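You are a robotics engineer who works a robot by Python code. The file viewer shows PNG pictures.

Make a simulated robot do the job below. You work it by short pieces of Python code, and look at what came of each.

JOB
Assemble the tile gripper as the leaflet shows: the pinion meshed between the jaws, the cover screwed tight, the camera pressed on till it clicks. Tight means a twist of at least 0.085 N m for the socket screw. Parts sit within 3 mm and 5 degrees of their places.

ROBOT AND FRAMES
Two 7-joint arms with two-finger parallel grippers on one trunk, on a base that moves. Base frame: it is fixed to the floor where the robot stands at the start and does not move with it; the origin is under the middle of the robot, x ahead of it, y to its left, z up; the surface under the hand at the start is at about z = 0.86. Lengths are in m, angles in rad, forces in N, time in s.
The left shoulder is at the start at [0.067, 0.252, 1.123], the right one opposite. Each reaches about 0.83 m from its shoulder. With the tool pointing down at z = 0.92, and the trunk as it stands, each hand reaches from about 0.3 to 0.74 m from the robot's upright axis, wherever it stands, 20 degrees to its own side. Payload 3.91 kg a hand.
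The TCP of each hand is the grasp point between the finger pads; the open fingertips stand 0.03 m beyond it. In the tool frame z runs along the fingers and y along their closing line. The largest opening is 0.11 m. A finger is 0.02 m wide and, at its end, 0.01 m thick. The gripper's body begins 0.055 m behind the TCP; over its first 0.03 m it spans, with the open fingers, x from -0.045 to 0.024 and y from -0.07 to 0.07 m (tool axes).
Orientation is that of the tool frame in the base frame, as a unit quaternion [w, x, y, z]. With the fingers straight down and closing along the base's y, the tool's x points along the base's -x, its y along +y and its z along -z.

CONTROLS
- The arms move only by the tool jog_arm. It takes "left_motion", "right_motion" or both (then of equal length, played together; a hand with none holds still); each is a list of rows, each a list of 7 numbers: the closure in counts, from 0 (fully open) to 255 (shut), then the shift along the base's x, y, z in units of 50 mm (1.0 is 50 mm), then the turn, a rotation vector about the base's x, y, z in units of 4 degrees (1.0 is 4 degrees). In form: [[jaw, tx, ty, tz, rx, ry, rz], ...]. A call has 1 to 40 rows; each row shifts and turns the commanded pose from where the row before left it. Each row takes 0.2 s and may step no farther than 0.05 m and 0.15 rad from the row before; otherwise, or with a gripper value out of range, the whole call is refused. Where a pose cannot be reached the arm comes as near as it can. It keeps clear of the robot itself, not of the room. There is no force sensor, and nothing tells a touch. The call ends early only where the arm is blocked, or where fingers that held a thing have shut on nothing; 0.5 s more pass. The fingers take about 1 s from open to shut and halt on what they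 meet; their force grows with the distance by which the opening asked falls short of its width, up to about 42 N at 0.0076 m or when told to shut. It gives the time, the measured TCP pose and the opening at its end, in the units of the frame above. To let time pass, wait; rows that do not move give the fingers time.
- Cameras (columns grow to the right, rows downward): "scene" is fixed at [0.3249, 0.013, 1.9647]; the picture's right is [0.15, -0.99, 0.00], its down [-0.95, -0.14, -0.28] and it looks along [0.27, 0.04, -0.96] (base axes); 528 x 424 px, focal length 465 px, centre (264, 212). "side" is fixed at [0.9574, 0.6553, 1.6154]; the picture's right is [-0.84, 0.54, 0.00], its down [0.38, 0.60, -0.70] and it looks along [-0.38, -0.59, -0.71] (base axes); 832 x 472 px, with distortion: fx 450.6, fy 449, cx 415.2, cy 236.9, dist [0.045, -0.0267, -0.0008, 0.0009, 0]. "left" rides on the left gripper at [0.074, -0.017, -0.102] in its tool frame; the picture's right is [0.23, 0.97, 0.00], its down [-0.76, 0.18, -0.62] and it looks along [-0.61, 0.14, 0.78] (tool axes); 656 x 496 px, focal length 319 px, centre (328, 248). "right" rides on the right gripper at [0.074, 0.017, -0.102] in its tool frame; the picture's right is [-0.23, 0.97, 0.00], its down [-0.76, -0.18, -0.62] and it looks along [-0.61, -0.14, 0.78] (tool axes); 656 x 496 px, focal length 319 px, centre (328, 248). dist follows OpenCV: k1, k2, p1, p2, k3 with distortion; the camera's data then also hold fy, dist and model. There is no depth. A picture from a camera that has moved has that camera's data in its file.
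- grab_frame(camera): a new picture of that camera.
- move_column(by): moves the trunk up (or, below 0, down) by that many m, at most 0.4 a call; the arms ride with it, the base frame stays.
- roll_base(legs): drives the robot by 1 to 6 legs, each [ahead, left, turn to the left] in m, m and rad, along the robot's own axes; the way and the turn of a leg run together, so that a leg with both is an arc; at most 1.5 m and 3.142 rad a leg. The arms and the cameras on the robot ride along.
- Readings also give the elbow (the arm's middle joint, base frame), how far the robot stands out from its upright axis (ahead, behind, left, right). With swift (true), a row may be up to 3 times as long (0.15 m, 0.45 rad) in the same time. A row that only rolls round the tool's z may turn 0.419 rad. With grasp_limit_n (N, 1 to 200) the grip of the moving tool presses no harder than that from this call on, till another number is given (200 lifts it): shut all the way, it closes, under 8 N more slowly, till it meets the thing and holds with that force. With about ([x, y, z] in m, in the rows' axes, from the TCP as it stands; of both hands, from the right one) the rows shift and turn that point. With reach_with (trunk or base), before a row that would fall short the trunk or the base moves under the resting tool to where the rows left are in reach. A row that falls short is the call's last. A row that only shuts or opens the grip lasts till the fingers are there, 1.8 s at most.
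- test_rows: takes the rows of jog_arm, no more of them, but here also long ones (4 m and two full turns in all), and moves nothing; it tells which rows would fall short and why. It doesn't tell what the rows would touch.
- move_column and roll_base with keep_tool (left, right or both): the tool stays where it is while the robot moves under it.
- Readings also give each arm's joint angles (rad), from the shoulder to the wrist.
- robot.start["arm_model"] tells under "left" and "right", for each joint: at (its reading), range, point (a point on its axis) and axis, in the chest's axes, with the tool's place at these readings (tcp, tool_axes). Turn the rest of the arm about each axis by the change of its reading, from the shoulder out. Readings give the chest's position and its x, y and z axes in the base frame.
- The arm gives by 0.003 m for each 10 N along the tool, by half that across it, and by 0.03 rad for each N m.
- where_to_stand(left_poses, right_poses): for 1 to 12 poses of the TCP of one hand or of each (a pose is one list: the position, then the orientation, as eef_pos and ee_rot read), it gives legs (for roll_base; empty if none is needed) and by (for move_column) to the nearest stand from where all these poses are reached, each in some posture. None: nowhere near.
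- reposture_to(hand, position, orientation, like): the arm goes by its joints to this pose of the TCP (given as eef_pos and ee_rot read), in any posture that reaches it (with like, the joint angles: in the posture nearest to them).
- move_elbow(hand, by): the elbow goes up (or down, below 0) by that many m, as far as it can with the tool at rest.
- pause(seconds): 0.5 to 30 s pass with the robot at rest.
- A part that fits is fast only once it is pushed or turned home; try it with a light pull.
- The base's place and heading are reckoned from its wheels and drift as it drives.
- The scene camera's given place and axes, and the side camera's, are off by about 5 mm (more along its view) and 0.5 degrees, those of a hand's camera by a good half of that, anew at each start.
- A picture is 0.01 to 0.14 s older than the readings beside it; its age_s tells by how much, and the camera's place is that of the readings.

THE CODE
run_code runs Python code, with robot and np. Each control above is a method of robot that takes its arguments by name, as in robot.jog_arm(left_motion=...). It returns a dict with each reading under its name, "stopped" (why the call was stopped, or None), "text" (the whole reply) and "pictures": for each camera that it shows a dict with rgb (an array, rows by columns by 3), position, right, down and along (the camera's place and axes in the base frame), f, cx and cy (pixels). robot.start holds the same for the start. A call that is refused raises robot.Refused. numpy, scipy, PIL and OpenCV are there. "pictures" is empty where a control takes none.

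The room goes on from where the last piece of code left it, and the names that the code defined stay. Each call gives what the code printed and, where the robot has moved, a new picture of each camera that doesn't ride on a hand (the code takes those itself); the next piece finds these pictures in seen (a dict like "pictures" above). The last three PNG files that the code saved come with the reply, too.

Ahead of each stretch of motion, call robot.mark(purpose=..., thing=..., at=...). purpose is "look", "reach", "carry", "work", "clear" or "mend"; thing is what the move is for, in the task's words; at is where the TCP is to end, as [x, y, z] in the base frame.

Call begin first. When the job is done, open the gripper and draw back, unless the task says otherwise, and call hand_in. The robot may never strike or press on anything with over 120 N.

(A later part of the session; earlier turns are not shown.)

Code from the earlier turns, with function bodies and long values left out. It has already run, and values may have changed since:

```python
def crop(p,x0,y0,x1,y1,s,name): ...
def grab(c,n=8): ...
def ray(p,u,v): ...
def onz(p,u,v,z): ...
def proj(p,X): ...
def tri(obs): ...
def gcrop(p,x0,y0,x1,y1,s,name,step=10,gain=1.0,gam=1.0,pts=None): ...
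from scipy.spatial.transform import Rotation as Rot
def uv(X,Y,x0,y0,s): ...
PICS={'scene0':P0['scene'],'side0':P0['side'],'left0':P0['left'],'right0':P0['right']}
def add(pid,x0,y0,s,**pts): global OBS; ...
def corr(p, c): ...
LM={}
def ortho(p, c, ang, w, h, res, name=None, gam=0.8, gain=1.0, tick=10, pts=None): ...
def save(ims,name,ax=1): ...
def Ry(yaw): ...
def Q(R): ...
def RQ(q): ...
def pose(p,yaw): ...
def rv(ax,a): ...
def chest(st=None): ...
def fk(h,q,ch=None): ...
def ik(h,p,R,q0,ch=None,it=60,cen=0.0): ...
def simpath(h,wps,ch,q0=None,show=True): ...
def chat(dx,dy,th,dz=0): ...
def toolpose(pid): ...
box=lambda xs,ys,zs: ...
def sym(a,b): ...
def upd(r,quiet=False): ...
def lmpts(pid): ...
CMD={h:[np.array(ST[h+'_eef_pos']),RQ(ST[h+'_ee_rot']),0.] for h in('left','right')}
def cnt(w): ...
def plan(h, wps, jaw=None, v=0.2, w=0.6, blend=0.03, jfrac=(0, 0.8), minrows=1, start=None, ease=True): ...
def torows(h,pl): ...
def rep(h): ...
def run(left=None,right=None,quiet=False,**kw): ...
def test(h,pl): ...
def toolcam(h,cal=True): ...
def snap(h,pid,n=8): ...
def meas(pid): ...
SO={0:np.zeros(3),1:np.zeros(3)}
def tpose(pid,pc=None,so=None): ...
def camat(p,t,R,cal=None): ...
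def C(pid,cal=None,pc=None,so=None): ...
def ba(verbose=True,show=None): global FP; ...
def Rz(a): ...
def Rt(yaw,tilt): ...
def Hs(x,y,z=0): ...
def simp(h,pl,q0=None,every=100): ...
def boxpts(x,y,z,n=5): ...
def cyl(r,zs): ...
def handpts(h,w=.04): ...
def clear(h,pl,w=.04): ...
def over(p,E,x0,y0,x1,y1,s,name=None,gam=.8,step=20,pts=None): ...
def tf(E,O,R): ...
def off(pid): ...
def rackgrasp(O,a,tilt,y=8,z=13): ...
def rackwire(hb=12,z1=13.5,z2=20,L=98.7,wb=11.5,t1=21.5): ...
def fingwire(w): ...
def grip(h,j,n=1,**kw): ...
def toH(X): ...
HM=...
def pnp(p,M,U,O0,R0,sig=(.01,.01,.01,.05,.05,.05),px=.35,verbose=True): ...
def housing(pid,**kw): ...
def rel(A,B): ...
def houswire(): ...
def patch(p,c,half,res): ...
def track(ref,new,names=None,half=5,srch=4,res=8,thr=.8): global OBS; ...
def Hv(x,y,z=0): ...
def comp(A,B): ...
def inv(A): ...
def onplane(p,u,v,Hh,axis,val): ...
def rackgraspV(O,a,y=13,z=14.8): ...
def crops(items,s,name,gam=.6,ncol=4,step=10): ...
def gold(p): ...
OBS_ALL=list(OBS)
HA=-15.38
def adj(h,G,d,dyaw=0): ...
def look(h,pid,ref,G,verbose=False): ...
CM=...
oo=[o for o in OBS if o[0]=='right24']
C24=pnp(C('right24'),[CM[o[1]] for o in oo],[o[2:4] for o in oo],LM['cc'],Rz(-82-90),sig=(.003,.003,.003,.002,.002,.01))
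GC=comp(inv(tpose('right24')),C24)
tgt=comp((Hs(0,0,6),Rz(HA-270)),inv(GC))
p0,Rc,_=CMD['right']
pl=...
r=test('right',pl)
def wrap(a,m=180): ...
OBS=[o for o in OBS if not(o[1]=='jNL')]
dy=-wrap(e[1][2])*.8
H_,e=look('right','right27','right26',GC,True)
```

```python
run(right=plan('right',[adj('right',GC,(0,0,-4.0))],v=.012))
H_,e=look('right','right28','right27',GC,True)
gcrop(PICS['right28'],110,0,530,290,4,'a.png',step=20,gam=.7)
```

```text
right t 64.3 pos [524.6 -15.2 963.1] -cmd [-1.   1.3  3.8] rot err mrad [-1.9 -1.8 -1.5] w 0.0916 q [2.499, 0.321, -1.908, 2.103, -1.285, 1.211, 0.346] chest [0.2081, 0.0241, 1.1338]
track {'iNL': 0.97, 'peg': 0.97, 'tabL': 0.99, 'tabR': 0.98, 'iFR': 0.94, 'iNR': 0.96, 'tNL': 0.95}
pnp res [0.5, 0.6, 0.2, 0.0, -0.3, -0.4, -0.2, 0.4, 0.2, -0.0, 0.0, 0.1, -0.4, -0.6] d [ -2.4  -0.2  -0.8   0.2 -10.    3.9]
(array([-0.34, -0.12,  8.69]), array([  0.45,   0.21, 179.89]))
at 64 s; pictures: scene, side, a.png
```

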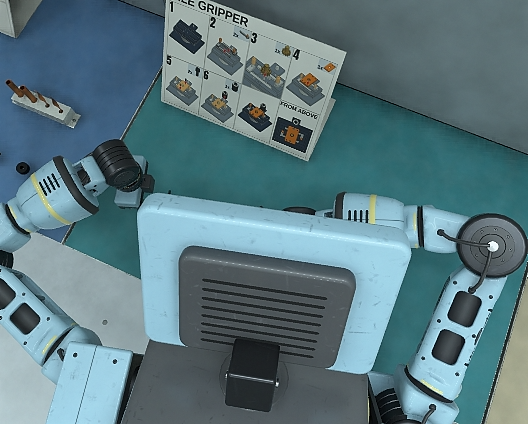

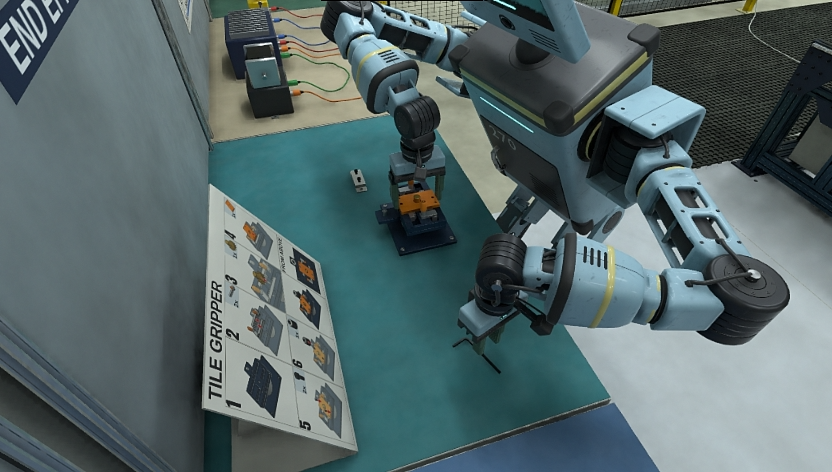

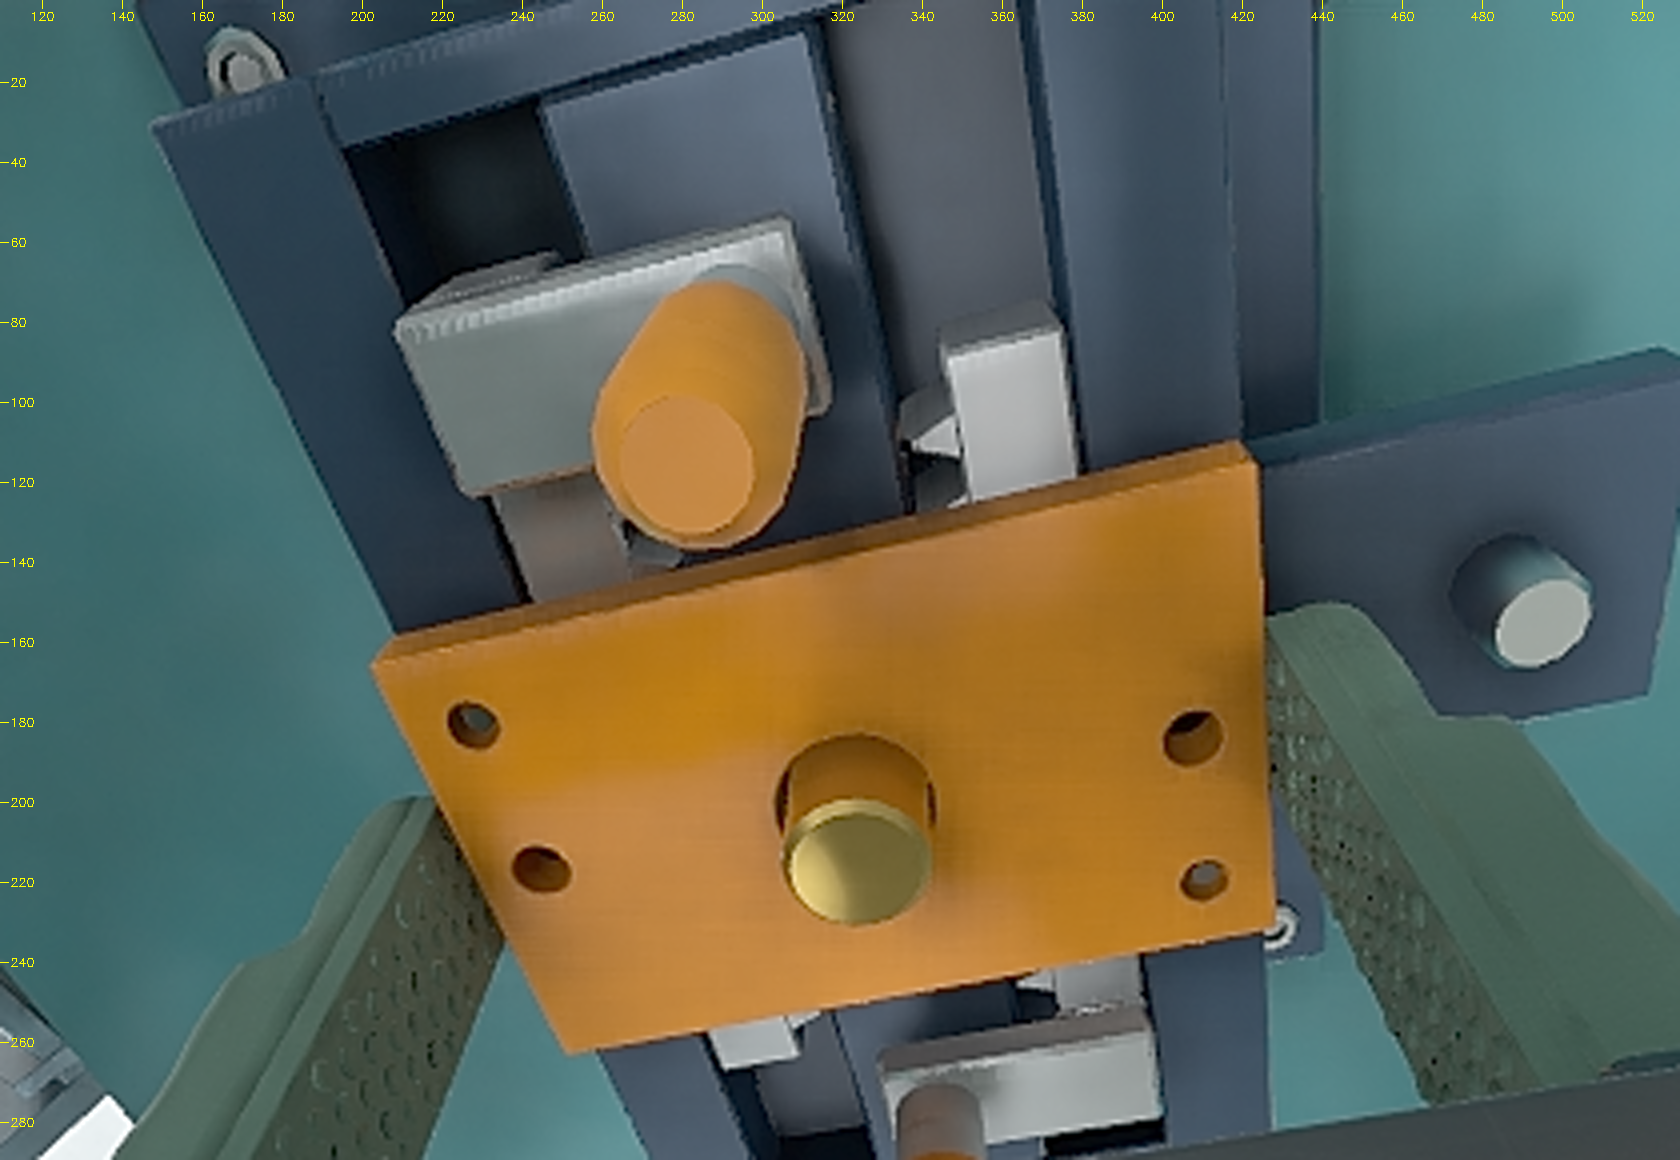

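```python
Cp=comp(tpose('right28'),GC)
for m,a in[(CM['cvNR'],(393,636)),(CM['cvNL'],(1240,439))]:
    zs=np.arange(-12,-3,.1);X=Cp[0]+Cp[1].apply(np.array([[m[0],m[1],z] for z in zs])/1000);print('thickness',round(zs[np.linalg.norm(proj(C('right28'),X)-uv(*a,110,0,4),axis=1).argmin()],1),'bottom corner on housing top',np.round(onplane(C('right28'),*uv(*a,110,0,4),H_,2,0),1))
crops([(PICS['right1'],225,92,80,40),(PICS['left1'],5,30,80,40),(PICS['right16'],50,290,80,40),(PICS['side0'],320,160,80,40)],10,'a.png',ncol=2,gam=.45)
print({n:np.round(LM[n]*1000,1) for n in('s1','s2','hsL','hsR')})
```

```text
thickness -7.5 bottom corner on housing top [-27.7 -46.1   0. ]
thickness -6.7 bottom corner on housing top [-27.7  45.7   0. ]
{'s1': array([ 572.3, -227.9,  884.8]), 's2': array([ 562.7, -262.5,  884.6]), 'hsL': array([ 578.4, -207. ,  865. ]), 'hsR': array([ 556.8, -283.3,  866.2])}
at 64 s; pictures: a.png
```

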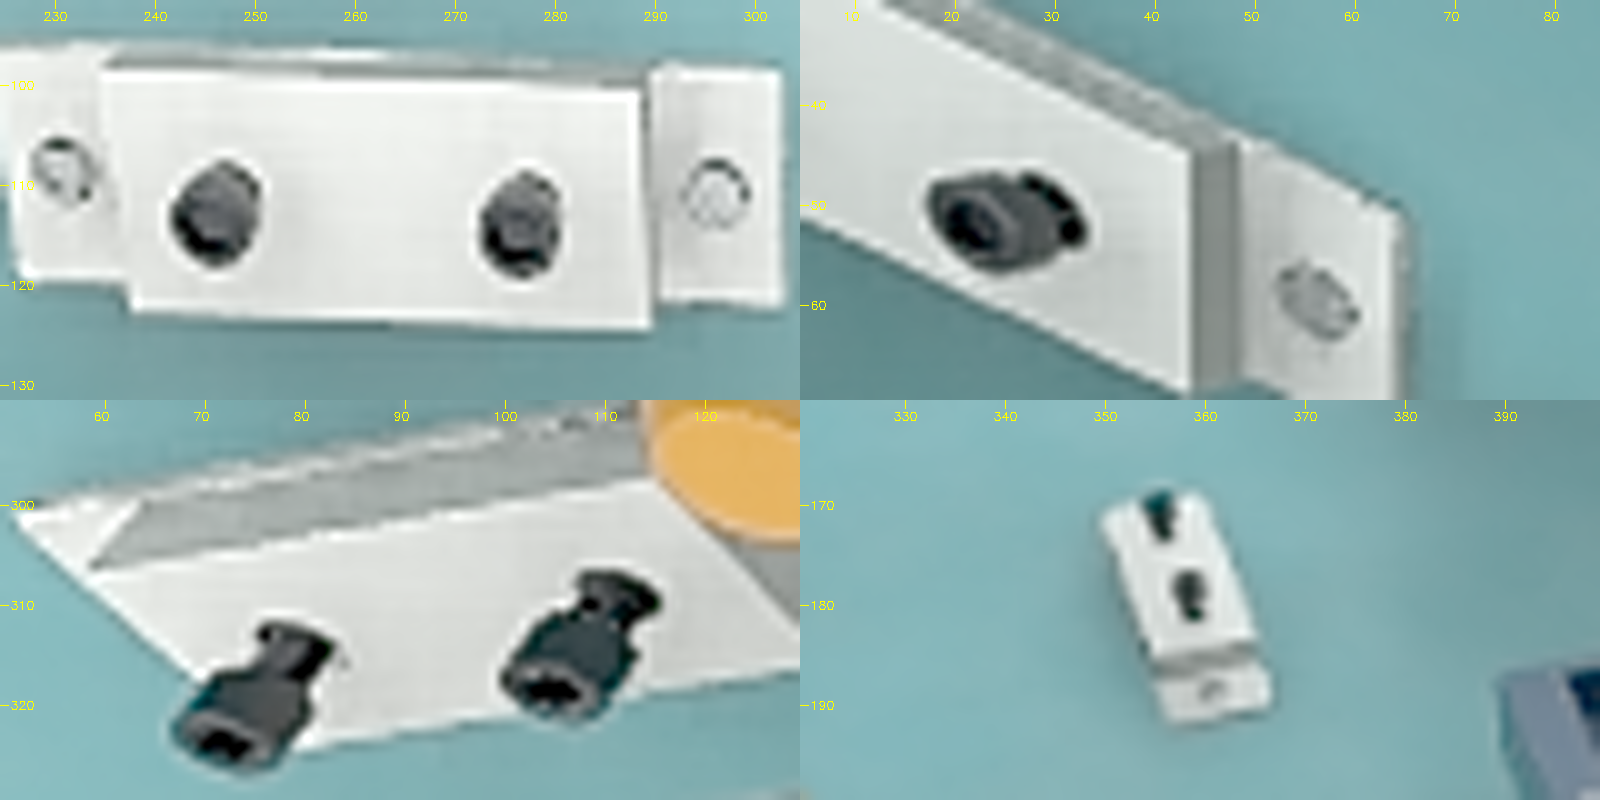

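```python
p0,Rc,_=CMD['right']
robot.mark(purpose='clear',thing='cover',at=[float(x) for x in p0+[0,0,.07]])
run(right=[(255,p0+[0,0,.003],Rc),(cnt(.104),p0+[0,0,.003],Rc)])
snap('right','right29')
gS=np.r_[LM['s1'][:2],.910]
pl=plan('right',[(p0+[0,0,.02],Rc,.08),(p0+[0,0,.07],Rc,.15),([.555,-.14,1.03],Ry(-35)),(gS+[0,0,.07],Ry(20)),(gS+[0,0,.03],Ry(20),.12)],jaw=cnt(.026),jfrac=(.25,.6),w=.68)
r=test('right',pl)
ch=(chest()[0]+[-.165,0,0],chest()[1])
q=simp('right',pl)
for p,y in[(gS,20),(Hs(0,38,50),35),(Hs(0,-38,50),35),([.347,-.205,.9],-15)]:
    q,er=ik('right',np.array(p),Ry(y),q,ch);print(np.round(q,2),er)
gcrop(PICS['right29'],110,0,530,290,4,'a.png',step=20,gam=.7)
if 'every row' in r['text']:
    robot.mark(purpose='reach',thing='first screw',at=[float(x) for x in gS])
    run(right=pl)
    snap('right','right30');gcrop(PICS['right30'],200,100,400,240,7,'b.png',gam=.5,pts=lmpts('right30'))
```

```text
right t 65.0 pos [525.8 -16.5 963.2] -cmd [0.2 0.  0.9] rot err mrad [-1.9 -1.8 -1.5] w 0.1035 q [2.503, 0.323, -1.906, 2.105, -1.285, 1.211, 0.346] chest [0.2081, 0.0245, 1.1336]
23 every row is in reach
22 [ 0.572 -0.228  0.94 ] [ 2.27  1.01 -1.79  2.19 -1.51  1.47 -2.34] 0.0 elbow [ 0.42 -0.5   1.16] wrist [ 0.572 -0.228  1.13 ]
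[ 2.16  0.69 -1.79  1.48 -1.48  1.42 -2.72] 3.523887435885915e-09
[ 2.23  0.24 -1.7   1.31 -1.39  1.53 -2.7 ] 1.0589940896255428e-10
[ 2.26  0.29 -1.69  1.61 -1.38  1.5  -2.45] 3.8799991579727194e-13
[ 2.25  1.   -1.91  2.39 -1.64  1.37 -1.51] 5.476602448471631e-08
right t 70.1 pos [ 571.4 -227.2  940.4] -cmd [-0.9  0.7  0.4] rot err mrad [-3.6 -2.7  0.6] w 0.0257 q [2.258, 1.012, -1.78, 2.187, -1.511, 1.48, -2.335] chest [0.2083, 0.0244, 1.133]
at 70 s; pictures: scene, side, a.png, b.png
```

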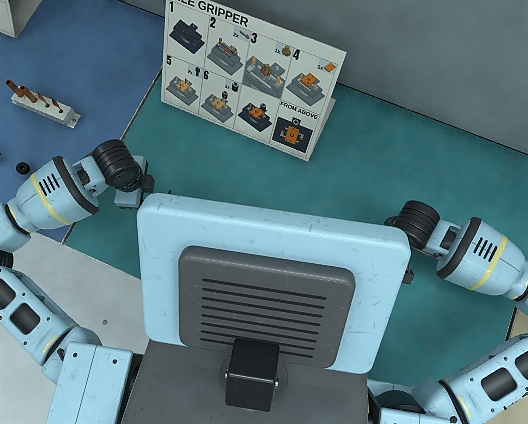

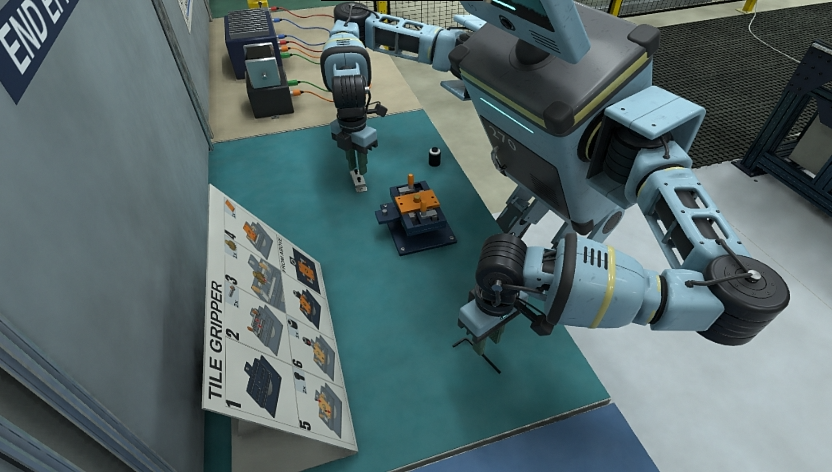

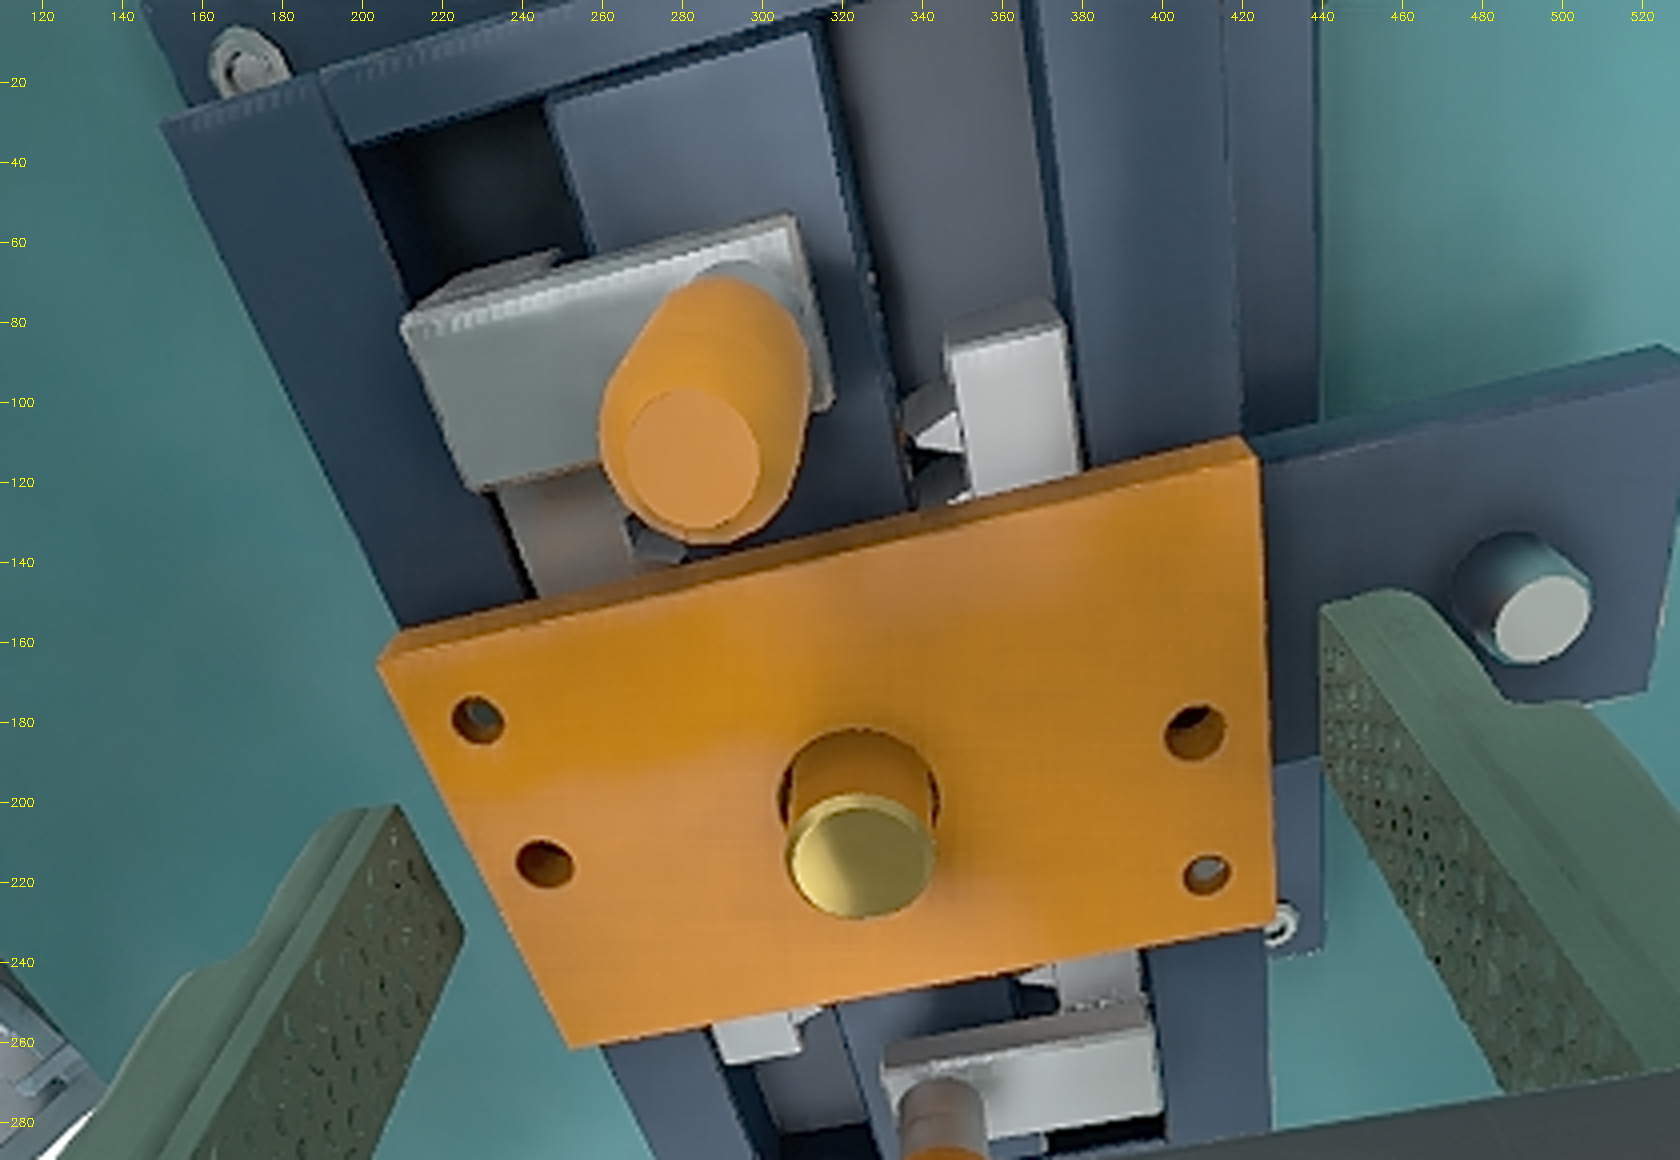

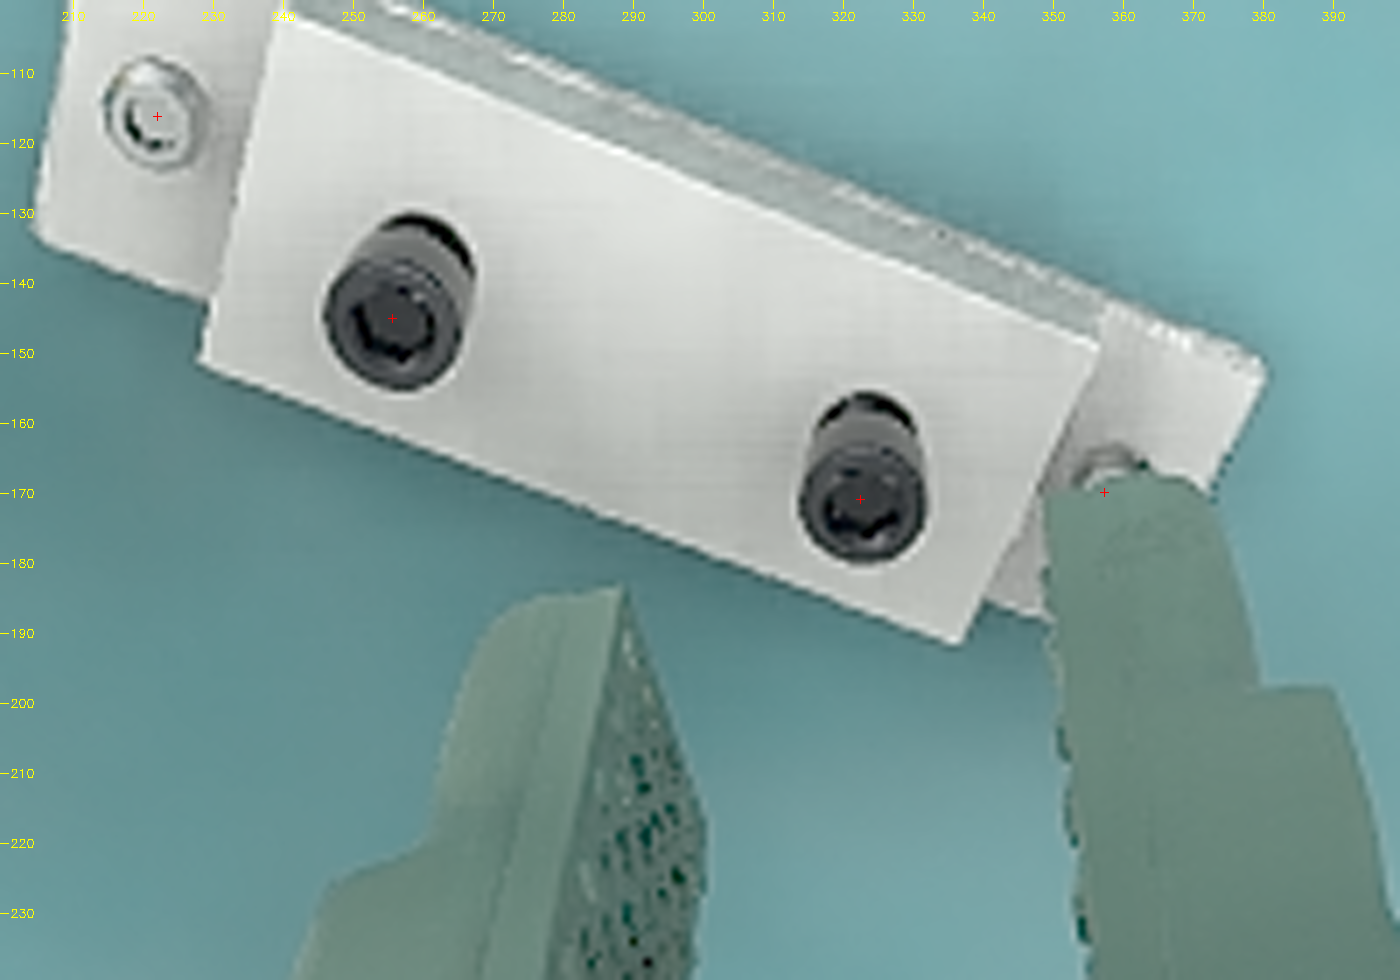

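```python
add('right30',200,100,7,s1=(863,505),s2=(392,325),hsR=(154,118),hbFR=(197,361),hbFL=(956,646),hbNL=(1103,347))
add('right16',50,290,10,s1=(551,288),s2=(224,343),hbNR=(88,171))
add('right1',225,92,10,hbFR=(130,312),hbFL=(652,328),hbNL=(641,88),hbNR=(102,68))
robot.mark(purpose='reach',thing='first screw',at=[float(x) for x in gS])
r=upd(robot.roll_base(legs=[[-0.16,0,0]],keep_tool='both'));print(r['text'])
STAND=2;SO[2]=np.zeros(3)
rep('right');rep('left')
snap('right','right31');snap('left','left12')
gcrop(PICS['right31'],200,100,400,240,7,'b.png',gam=.5,pts=lmpts('right31'))
```

```text
t: 74.0
left_eef_pos: [0.6149, 0.3549, 0.9279]
left_ee_rot: [0.001, 0.681, 0.732, 0.001]
left_gripper_width: 0.0289
left_joint angles: [2.014, 0.738, -1.515, 1.251, 1.531, -1.585, -0.986]
left_elbow: [0.3325, 0.4789, 1.1179]
right_eef_pos: [0.5729, -0.2267, 0.9409]
right_ee_rot: [0.001, -0.175, 0.985, -0.003]
right_gripper_width: 0.0257
right_joint angles: [2.203, 0.702, -1.778, 1.503, -1.456, 1.468, -2.71]
right_elbow: [0.3352, -0.4205, 1.1558]
trunk travel left (down, up): [-0.389, 0.126]
robot x, y, heading: [0.0011, 0.0257, -0.006]
stands out: [0.673, 0.295, 0.521, 0.518]
chest position: [0.0472, 0.0265, 1.1344]
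chest axes: [[0.8843, -0.0031, -0.4668], [0.0035, 1.0, 0.0], [0.4668, -0.0017, 0.8843]]
right t 74.0 pos [ 572.9 -226.7  940.9] -cmd [0.6 1.2 0.9] rot err mrad [-5.6 -3.   2.6] w 0.0257 q [2.203, 0.702, -1.778, 1.503, -1.456, 1.468, -2.71] chest [0.0472, 0.0265, 1.1344]
left t 74.0 pos [614.9 354.9 927.9] -cmd [-2.   1.9 -2.1] rot err mrad [ 0.1 -2.8  5.2] w 0.0289 q [2.014, 0.738, -1.515, 1.251, 1.531, -1.585, -0.986] chest [0.0472, 0.0265, 1.1344]
at 74 s; pictures: scene, side, b.png
```

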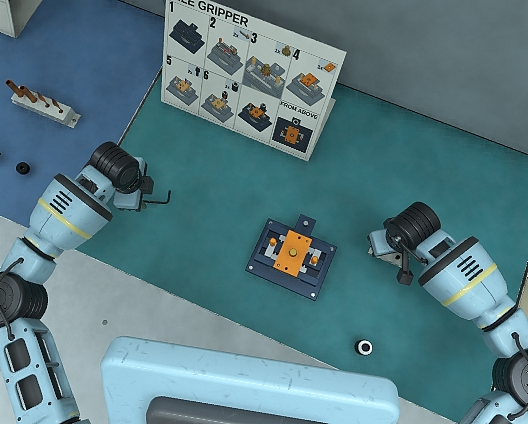

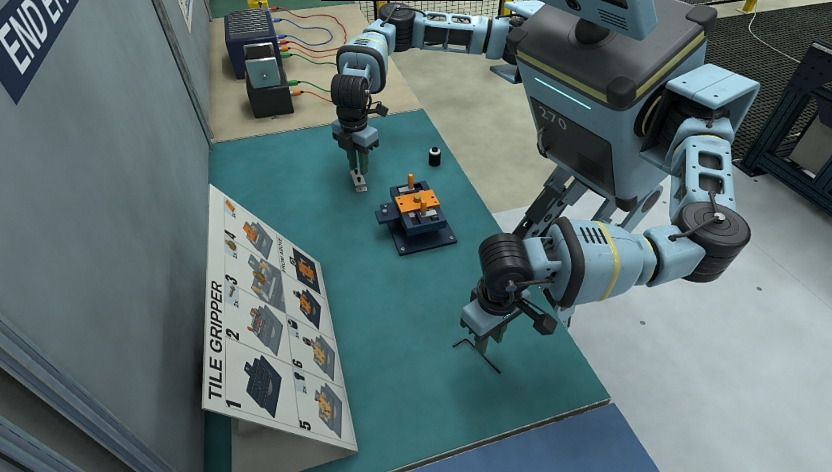

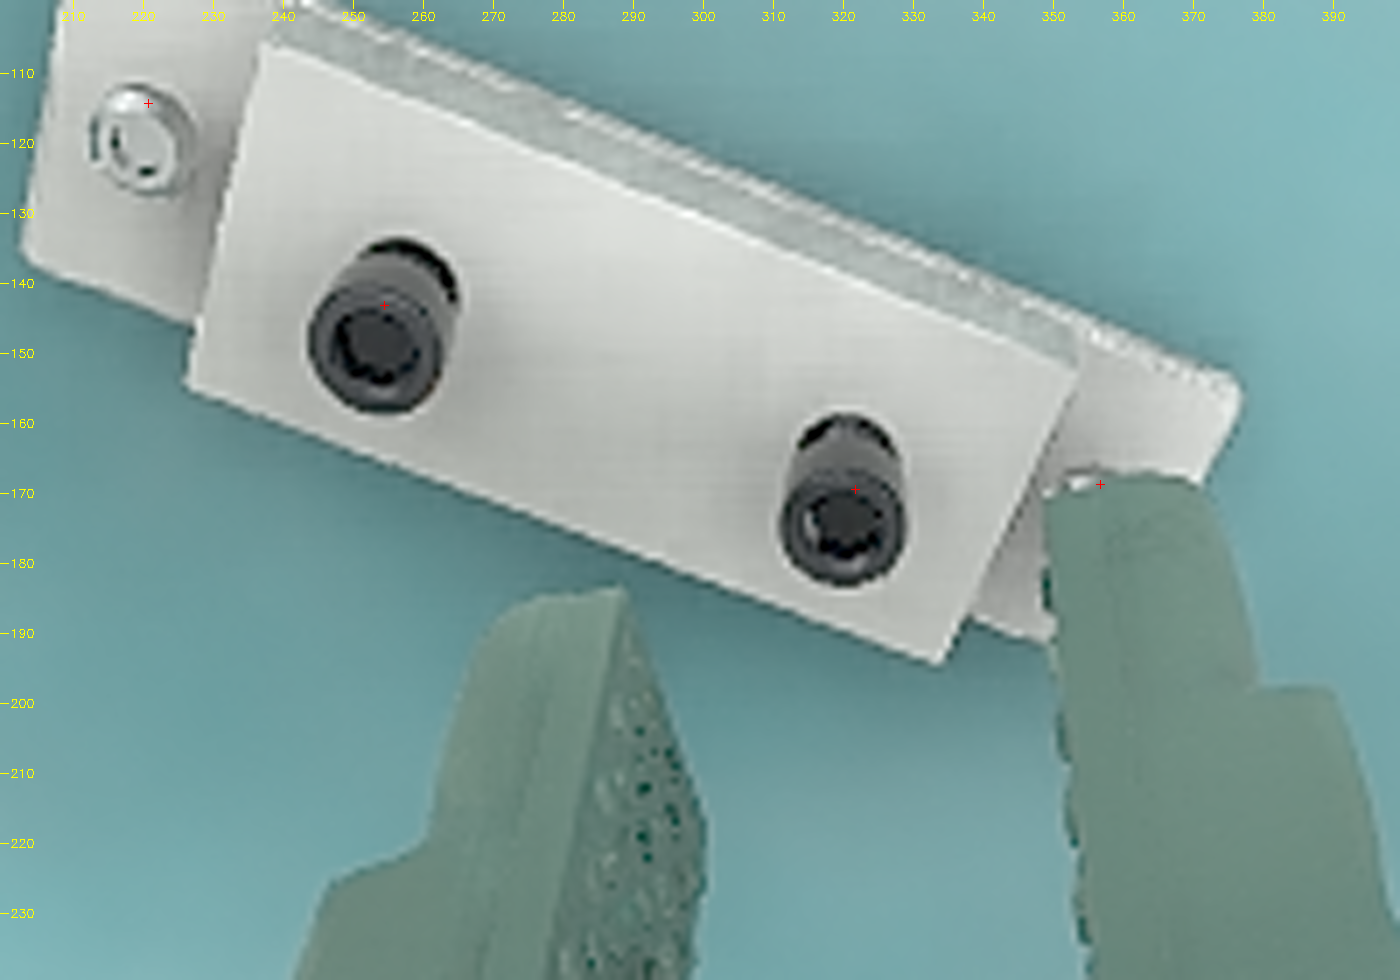

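```python
add('right31',200,100,7,s1=(843,528),s2=(375,350),hsR=(140,145),hbFR=(183,387),hbFL=(938,665),hbNL=(1080,370),hbNR=(262,41))
add('left11',240,70,5,kmark=(427,506),ktip=(540,47))
LM['kmark']=onz(C('left11'),*uv(427,506,240,70,5),.865);LM['ktip']=onz(C('left11'),*uv(540,47,240,70,5),.865)
track('left11','left12',names=['kmark','ktip'],half=6,srch=7)
add('scene0',122,130,10,kmark=(275,713),ktip=(91,705));add('side0',405,325,8,kmark=(619,227),ktip=(765,380))
OBS_ALL+=OBS
keep=['scene0','side0','left0','left1','left2','left3','left5','left11','left12','right0','right1','right2','right3','right4','right6','right11','right16','right21','right22','right23','right25','right30','right31']
OBS=[o for o in OBS if o[0] in keep and o[1] not in('jNR','kNRi','kNLi','kNLo','kFLo')]
ba(show=['hF','hN','peg','s1','s2','hbFR','hbFL','hbNL','hbNR','hsR','kmark','ktip'])
HC=(LM['hF']+LM['hN'])/2;HA=np.degrees(np.arctan2(*(LM['bFL']+LM['bNL']+LM['tNL']+LM['tFL']-LM['bFR']-LM['bNR']-LM['tNR']-LM['tFR'])[[1,0]]))-90;print(HC,HA)
print({n:np.round(toH(LM[n]),1).tolist() for n in HM})
t,R=tpose('right31');print('s1 in tool',np.round(R.inv().apply(LM['s1']-t)*1000,1),off('right31')[0],off('right31')[1].as_rotvec())
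def circ(c,r,R=None,n=24):
    a=np.linspace(0,2*np.pi,n+1);X=np.stack([r*np.cos(a),r*np.sin(a),0*a],1)
    if R is not None:X=R.apply(X)
    X=X+c;return np.stack([X[:-1],X[1:]],1)
E=np.concatenate([circ(LM[s]+[0,0,z],r) for s in('s1','s2') for z,r in((0,.005),(-.007,.005))])
save([over(C('right31'),E,235,125,345,190,12,gam=.5),over(C('right16'),E,40,280,150,345,12,gam=.5)],'a.png',0)
```

```text
track {'kmark': 0.97, 'ktip': 0.99}
left0 rms 0.27 iNL [ 0.7 -0.3] [-0.2 -0.   0.6 -0.5 -0.6 -0.3]
left1 rms 0.21 iNL [-0.1 -0.5] [-0.3  0.2 -0.1  0.2  0.3  0.8]
left11 rms 0.04 kmark [ 0.1 -0. ] [ 0.   0.7 -0.1  0.2 -0.   0.1]
left12 rms 0.04 kmark [0.  0.1] [-0.2 -0.4  0.1 -0.1  0.   0.1]
left2 rms 0.11 ph [-0.  -0.2] [ 0.3 -0.5 -0.2 -0.2 -0.2 -0.1]
left3 rms 0.08 ph [-0.   0.1] [-0.3  0.   0.2  0.   0.2  0.1]
left5 rms 0.21 iNL [0.5 0.2] [-0.2  0.5  0.3  0.8 -0.1 -0.5]
right0 rms 0.24 cvNL [ 0.6 -0.5] [ 0.3  0.   0.1 -0.8  0.6 -0.2]
right1 rms 0.20 iFL [-0.2 -0.8] [ 0.   0.5  0.3  0.5 -1.3  0.4]
right11 rms 0.43 tNL [1.3 0.2] [ 1.1 -0.6 -0.2 -0.4 -0.3 -1.4]
right16 rms 0.20 iNR [-0.4  0.2] [ 0.4 -0.4 -0.2  0.3  0.1  0.4]
right2 rms 0.26 Aht [-0.  -0.9] [-0.2 -0.3  0.2 -0.2  0.  -0.5]
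right21 rms 0.35 iNL [-1.2  0.1] [-0.4 -0.8 -0.4  1.3  0.3 -0.5]
right22 rms 0.14 cc [-0.1  0.3] [-0.5 -0.4 -0.  -0.2  0.   1.3]
right23 rms 0.13 cvNR [-0.  -0.3] [-0.2  0.5  0.5 -0.1  0.  -0. ]
right25 rms 0.24 iFR [-0.1  0.6] [ 0.2  0.  -0.1 -0.5  0.5  1.7]
right3 rms 0.29 Aai [-0.7 -0.4] [-0.6  0.3 -0.4 -0.5  0.4  1. ]
right30 rms 0.09 hbFR [-0.   0.2] [-0.  -0.3 -0.3 -0.1 -0.1  0.3]
right31 rms 0.06 hbFR [-0.1 -0.1] [-0.   0.5  0.1  0.2  0.  -0.4]
right4 rms 0.19 Aai [0.4 0.2] [ 0.   0.2  0.2  0.7 -0.4 -1.3]
right6 rms 0.53 tNL [ 1.8 -0.3] [ 1.4  0.3 -0.4 -0.  -0.2 -1.2]
scene0 rms 0.17 cvFL [-0.1 -0.4] 
side0 rms 0.21 cvFL [-0.5 -0.2] 
scene [ 0.3  0.8  3.5 -2.1 -3.4  2.2]
side [-3.5 -0.6 -2.3  2.6 -3.8  4.4]
left [ 0.4  2.   2.2 -6.2  4.3 -3.4]
right [ 2.6  1.5  3.7 -0.9 -1.  -1.2]
FP [0.009709   0.02898598] SO {0: array([0.00199888, 0.00017328, 0.0001505 ]), 1: array([ 0.00253981, -0.00087905,  0.00205754]), 2: array([0., 0., 0.])} finger rms 0.6203641575453206
hF [566.3 -27.1 929.6]; hN [493.4  -7.1 929.4]; peg [604.6 -37.6 927.3]; s1 [ 575.3 -228.   885.5]; s2 [ 565.8 -262.6  885.7]; hbFR [ 576.3 -280.3  872.1]; hbFL [ 592.7 -218.4  873.3]; hbNL [ 565.5 -211.   874.1]; hbNR [ 549.4 -272.5  872.8]; hsR [ 560.  -283.7  866.3]; kmark [620.1 347.8 864.6]; ktip [616.8 394.8 862.8]
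[ 0.52987512 -0.01711533  0.92950041] -15.361302801433695
{'hF': [0.0, 37.8, 0.1], 'hN': [-0.0, -37.8, -0.1], 'dF': [18.9, 37.6, 6.2], 'dN': [-18.8, -37.7, 6.2], 'pin': [0.2, -0.3, -2.1], 'peg': [-0.1, 77.5, -2.2], 'tFR': [75.3, 45.4, -0.1], 'tFL': [-76.0, 46.3, -1.2], 'tNL': [-75.3, -45.6, 0.1], 'tNR': [75.3, -45.4, 0.1], 'iFR': [69.7, 30.0, 0.4], 'iFL': [-70.0, 29.3, 0.0], 'iNL': [-70.1, -30.3, -0.1], 'iNR': [69.9, -29.7, -0.6], 'tabL': [-19.3, 96.8, -14.3], 'tabR': [19.0, 96.7, -14.2], 'bFL': [-79.0, 58.8, -57.3], 'bFR': [78.9, 58.8, -57.2], 'bNL': [-78.6, -59.2, -56.9], 'bNR': [79.0, -58.5, -57.4], 'kNRi': [10.3, -32.8, 0.0], 'kNLi': [-9.5, -32.8, 0.0], 'kNRo': [10.3, -47.9, 0.0], 'kNLo': [-9.5, -47.9, 0.0], 'kFLo': [-9.4, 42.7, 0.0], 'kFRo': [10.4, 42.7, 0.0], 'jNR': [70.1, -14.6, 0.0], 'jNL': [-69.1, -14.6, 0.0]}
s1 in tool [-1.7 -2.3 55. ] [0.00046593 0.00176581 0.00050724] [-0.00402548 -0.00268503  0.00037587]
at 74 s; pictures: a.png
```

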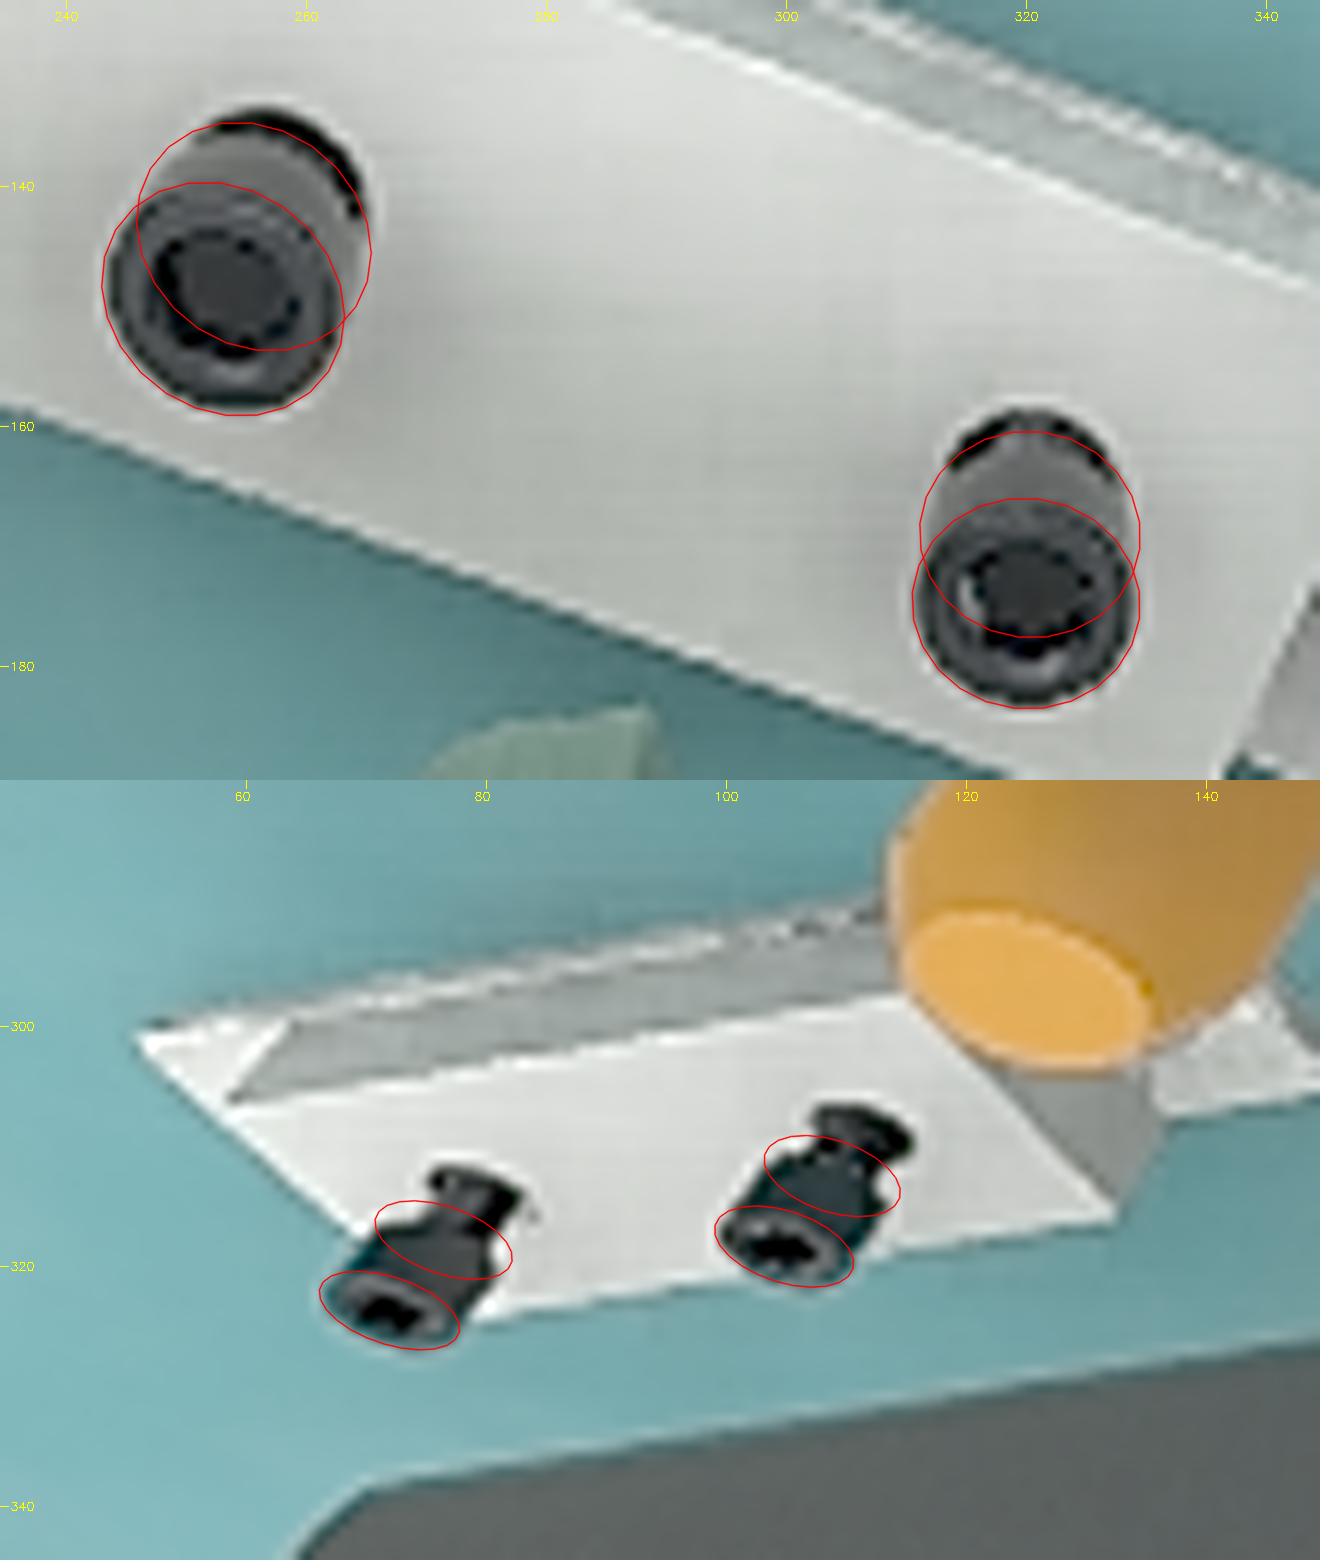

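```python
for n in('kNRi','kNLi','kNRo','kNLo','kFLo','kFRo','jNR','jNL'): LM[n]=Hs(*HM[n])
o=off('right31');Rs=Rot.from_rotvec(-o[1].as_rotvec()*[.8,.8,0])*Ry(20)
gS=LM['s1']+[0,0,.025]
run(right=plan('right',[(gS-o[0]+[0,0,.015],Rs),(gS-o[0],Rs)],jaw=cnt(.02),v=.04))
snap('right','right32');track('right31','right32',names=['s1','s2','hbFR','hbNL','hbNR','hsR'],half=5)
def fitlm(pid):
    oo=[o for o in OBS if o[0]==pid];c=np.mean([LM[o[1]] for o in oo],0)
    W=pnp(C(pid),[(LM[o[1]]-c)*1000 for o in oo],[o[2:4] for o in oo],c,Rot.identity(),sig=(.001,.001,.0007,.002,.002,.003));return lambda X:W[0]+W[1].apply(X-c)
def intool(pid,X): t,R=tpose(pid);return np.round(R.inv().apply(X-t)*1000,2)
print(intool('right32',fitlm('right32')(LM['s1'])))
t,R=tpose('right32');over(C('right32'),circ(t+R.apply([0,0,.025]),.005),230,140,390,240,9,'a.png',gam=.5);
```

```text
right t 75.5 pos [ 576.6 -226.9  911.8] -cmd [1.8 2.9 1.8] rot err mrad [-7.2 -2.8  0.6] w 0.0199 q [2.15, 0.693, -1.789, 1.482, -1.489, 1.421, -2.719] chest [0.0476, 0.0265, 1.1344]
track {'s1': 0.92, 's2': 0.97, 'hsR': 0.86, 'hbFR': 0.98, 'hbNL': 0.44, 'hbNR': 0.86}
pnp res [0.1, -0.2, 0.1, 0.0, -0.1, -0.0, -0.2, -0.6, 0.1, 0.9] d [-0.3 -0.3  0.8  0.4 -0.2  0.2]
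[ 1.41  0.18 24.92]
at 76 s; pictures: scene, side, a.png
```

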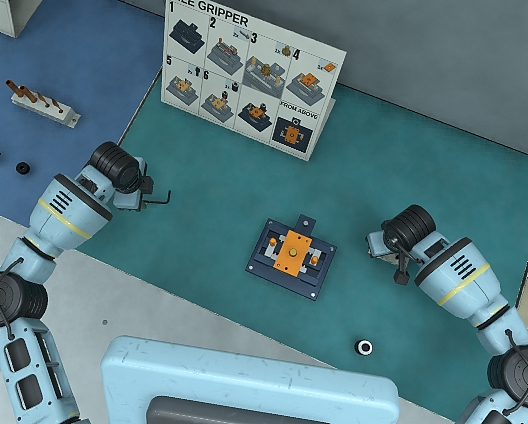

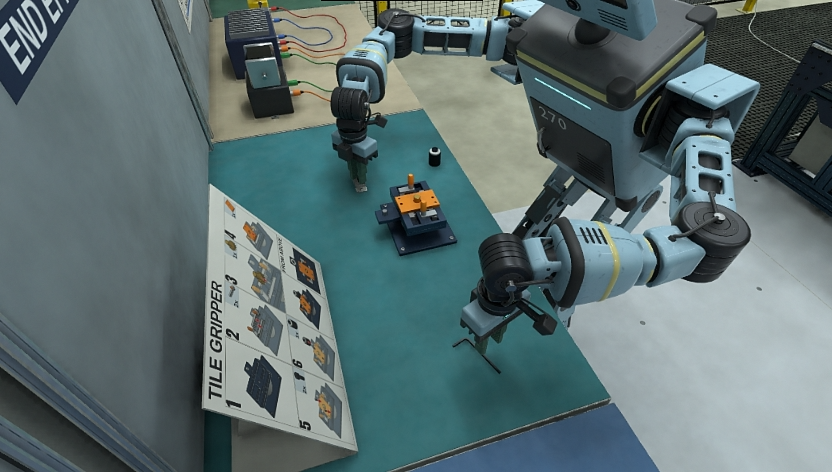

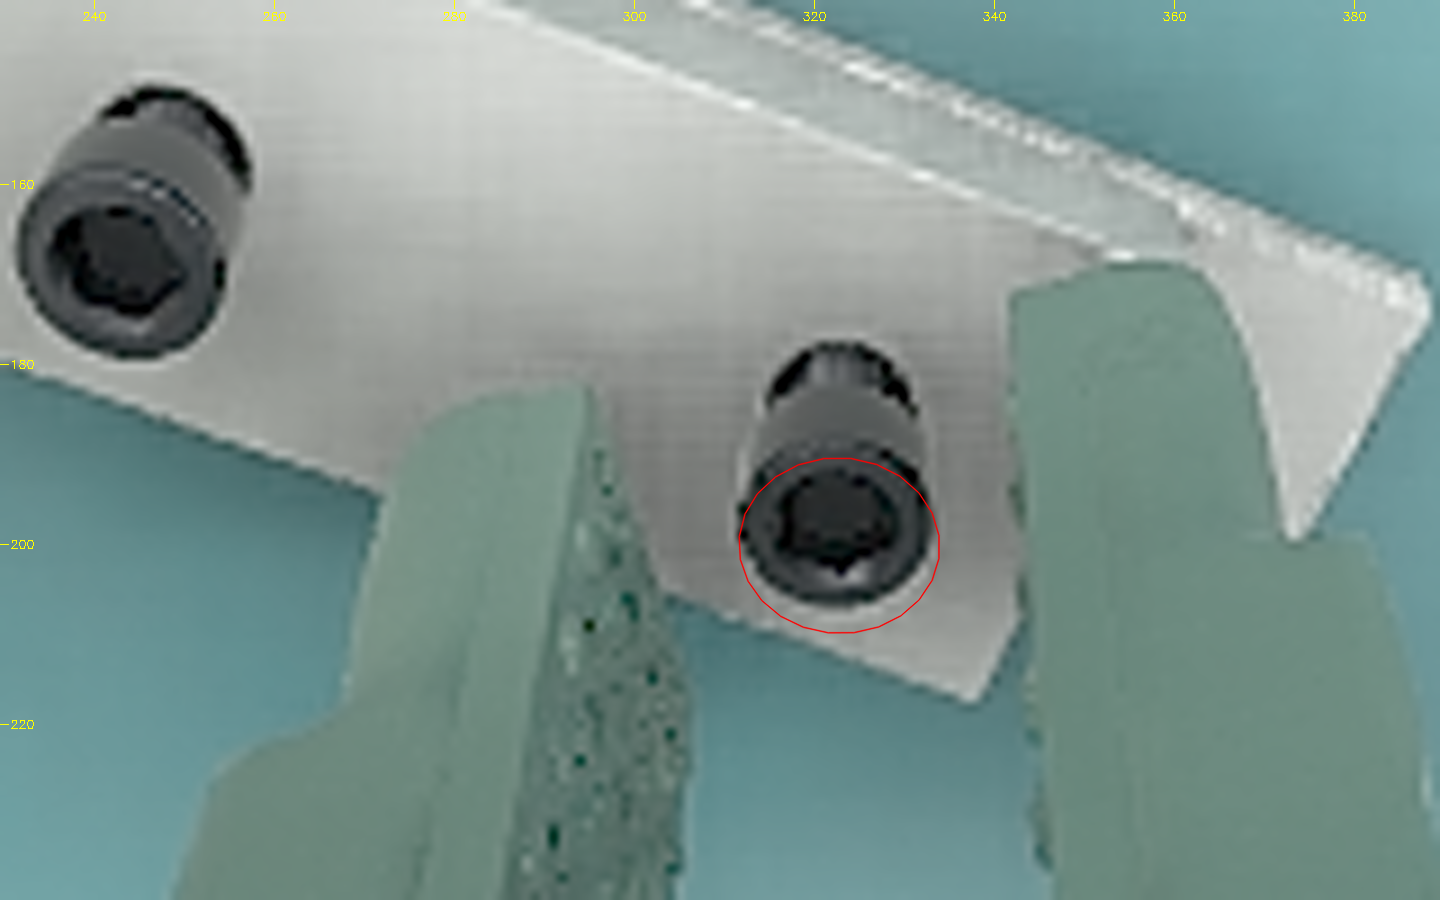

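```python
p0,Rc,j0=CMD['right'];p1=p0+Rc.apply([.001,0,.0005])
run(right=[(j0,p1,Rc),(255,p1,Rc)],grasp_limit_n=20)
snap('right','right33');track('right32','right33',names=['s2','hbFR','hbNR','hsR'],half=5)
print(intool('right33',fitlm('right33')(LM['s1'])))
t,R=tpose('right33');over(C('right33'),circ(t+R.apply([0,0,.025]),.005),280,160,370,230,14,'a.png',gam=.5);
```

```text
right t 76.6 pos [ 574.  -228.   910.4] -cmd [0.1 2.1 0.9] rot err mrad [-8.8 -5.2  0.6] w 0.0088 q [2.15, 0.698, -1.789, 1.492, -1.491, 1.421, -2.716] chest [0.0475, 0.0265, 1.1344]
track {'s2': 0.98, 'hsR': 0.91, 'hbFR': 0.98, 'hbNR': 0.92}
pnp res [0.2, 0.1, -0.2, -0.1, 0.0, -0.6, -0.1, 0.5] d [-1.   0.1  0.2  0.2 -0.5  0.7]
[-0.11 -0.16 24.27]
at 77 s; pictures: scene, side, a.png
```

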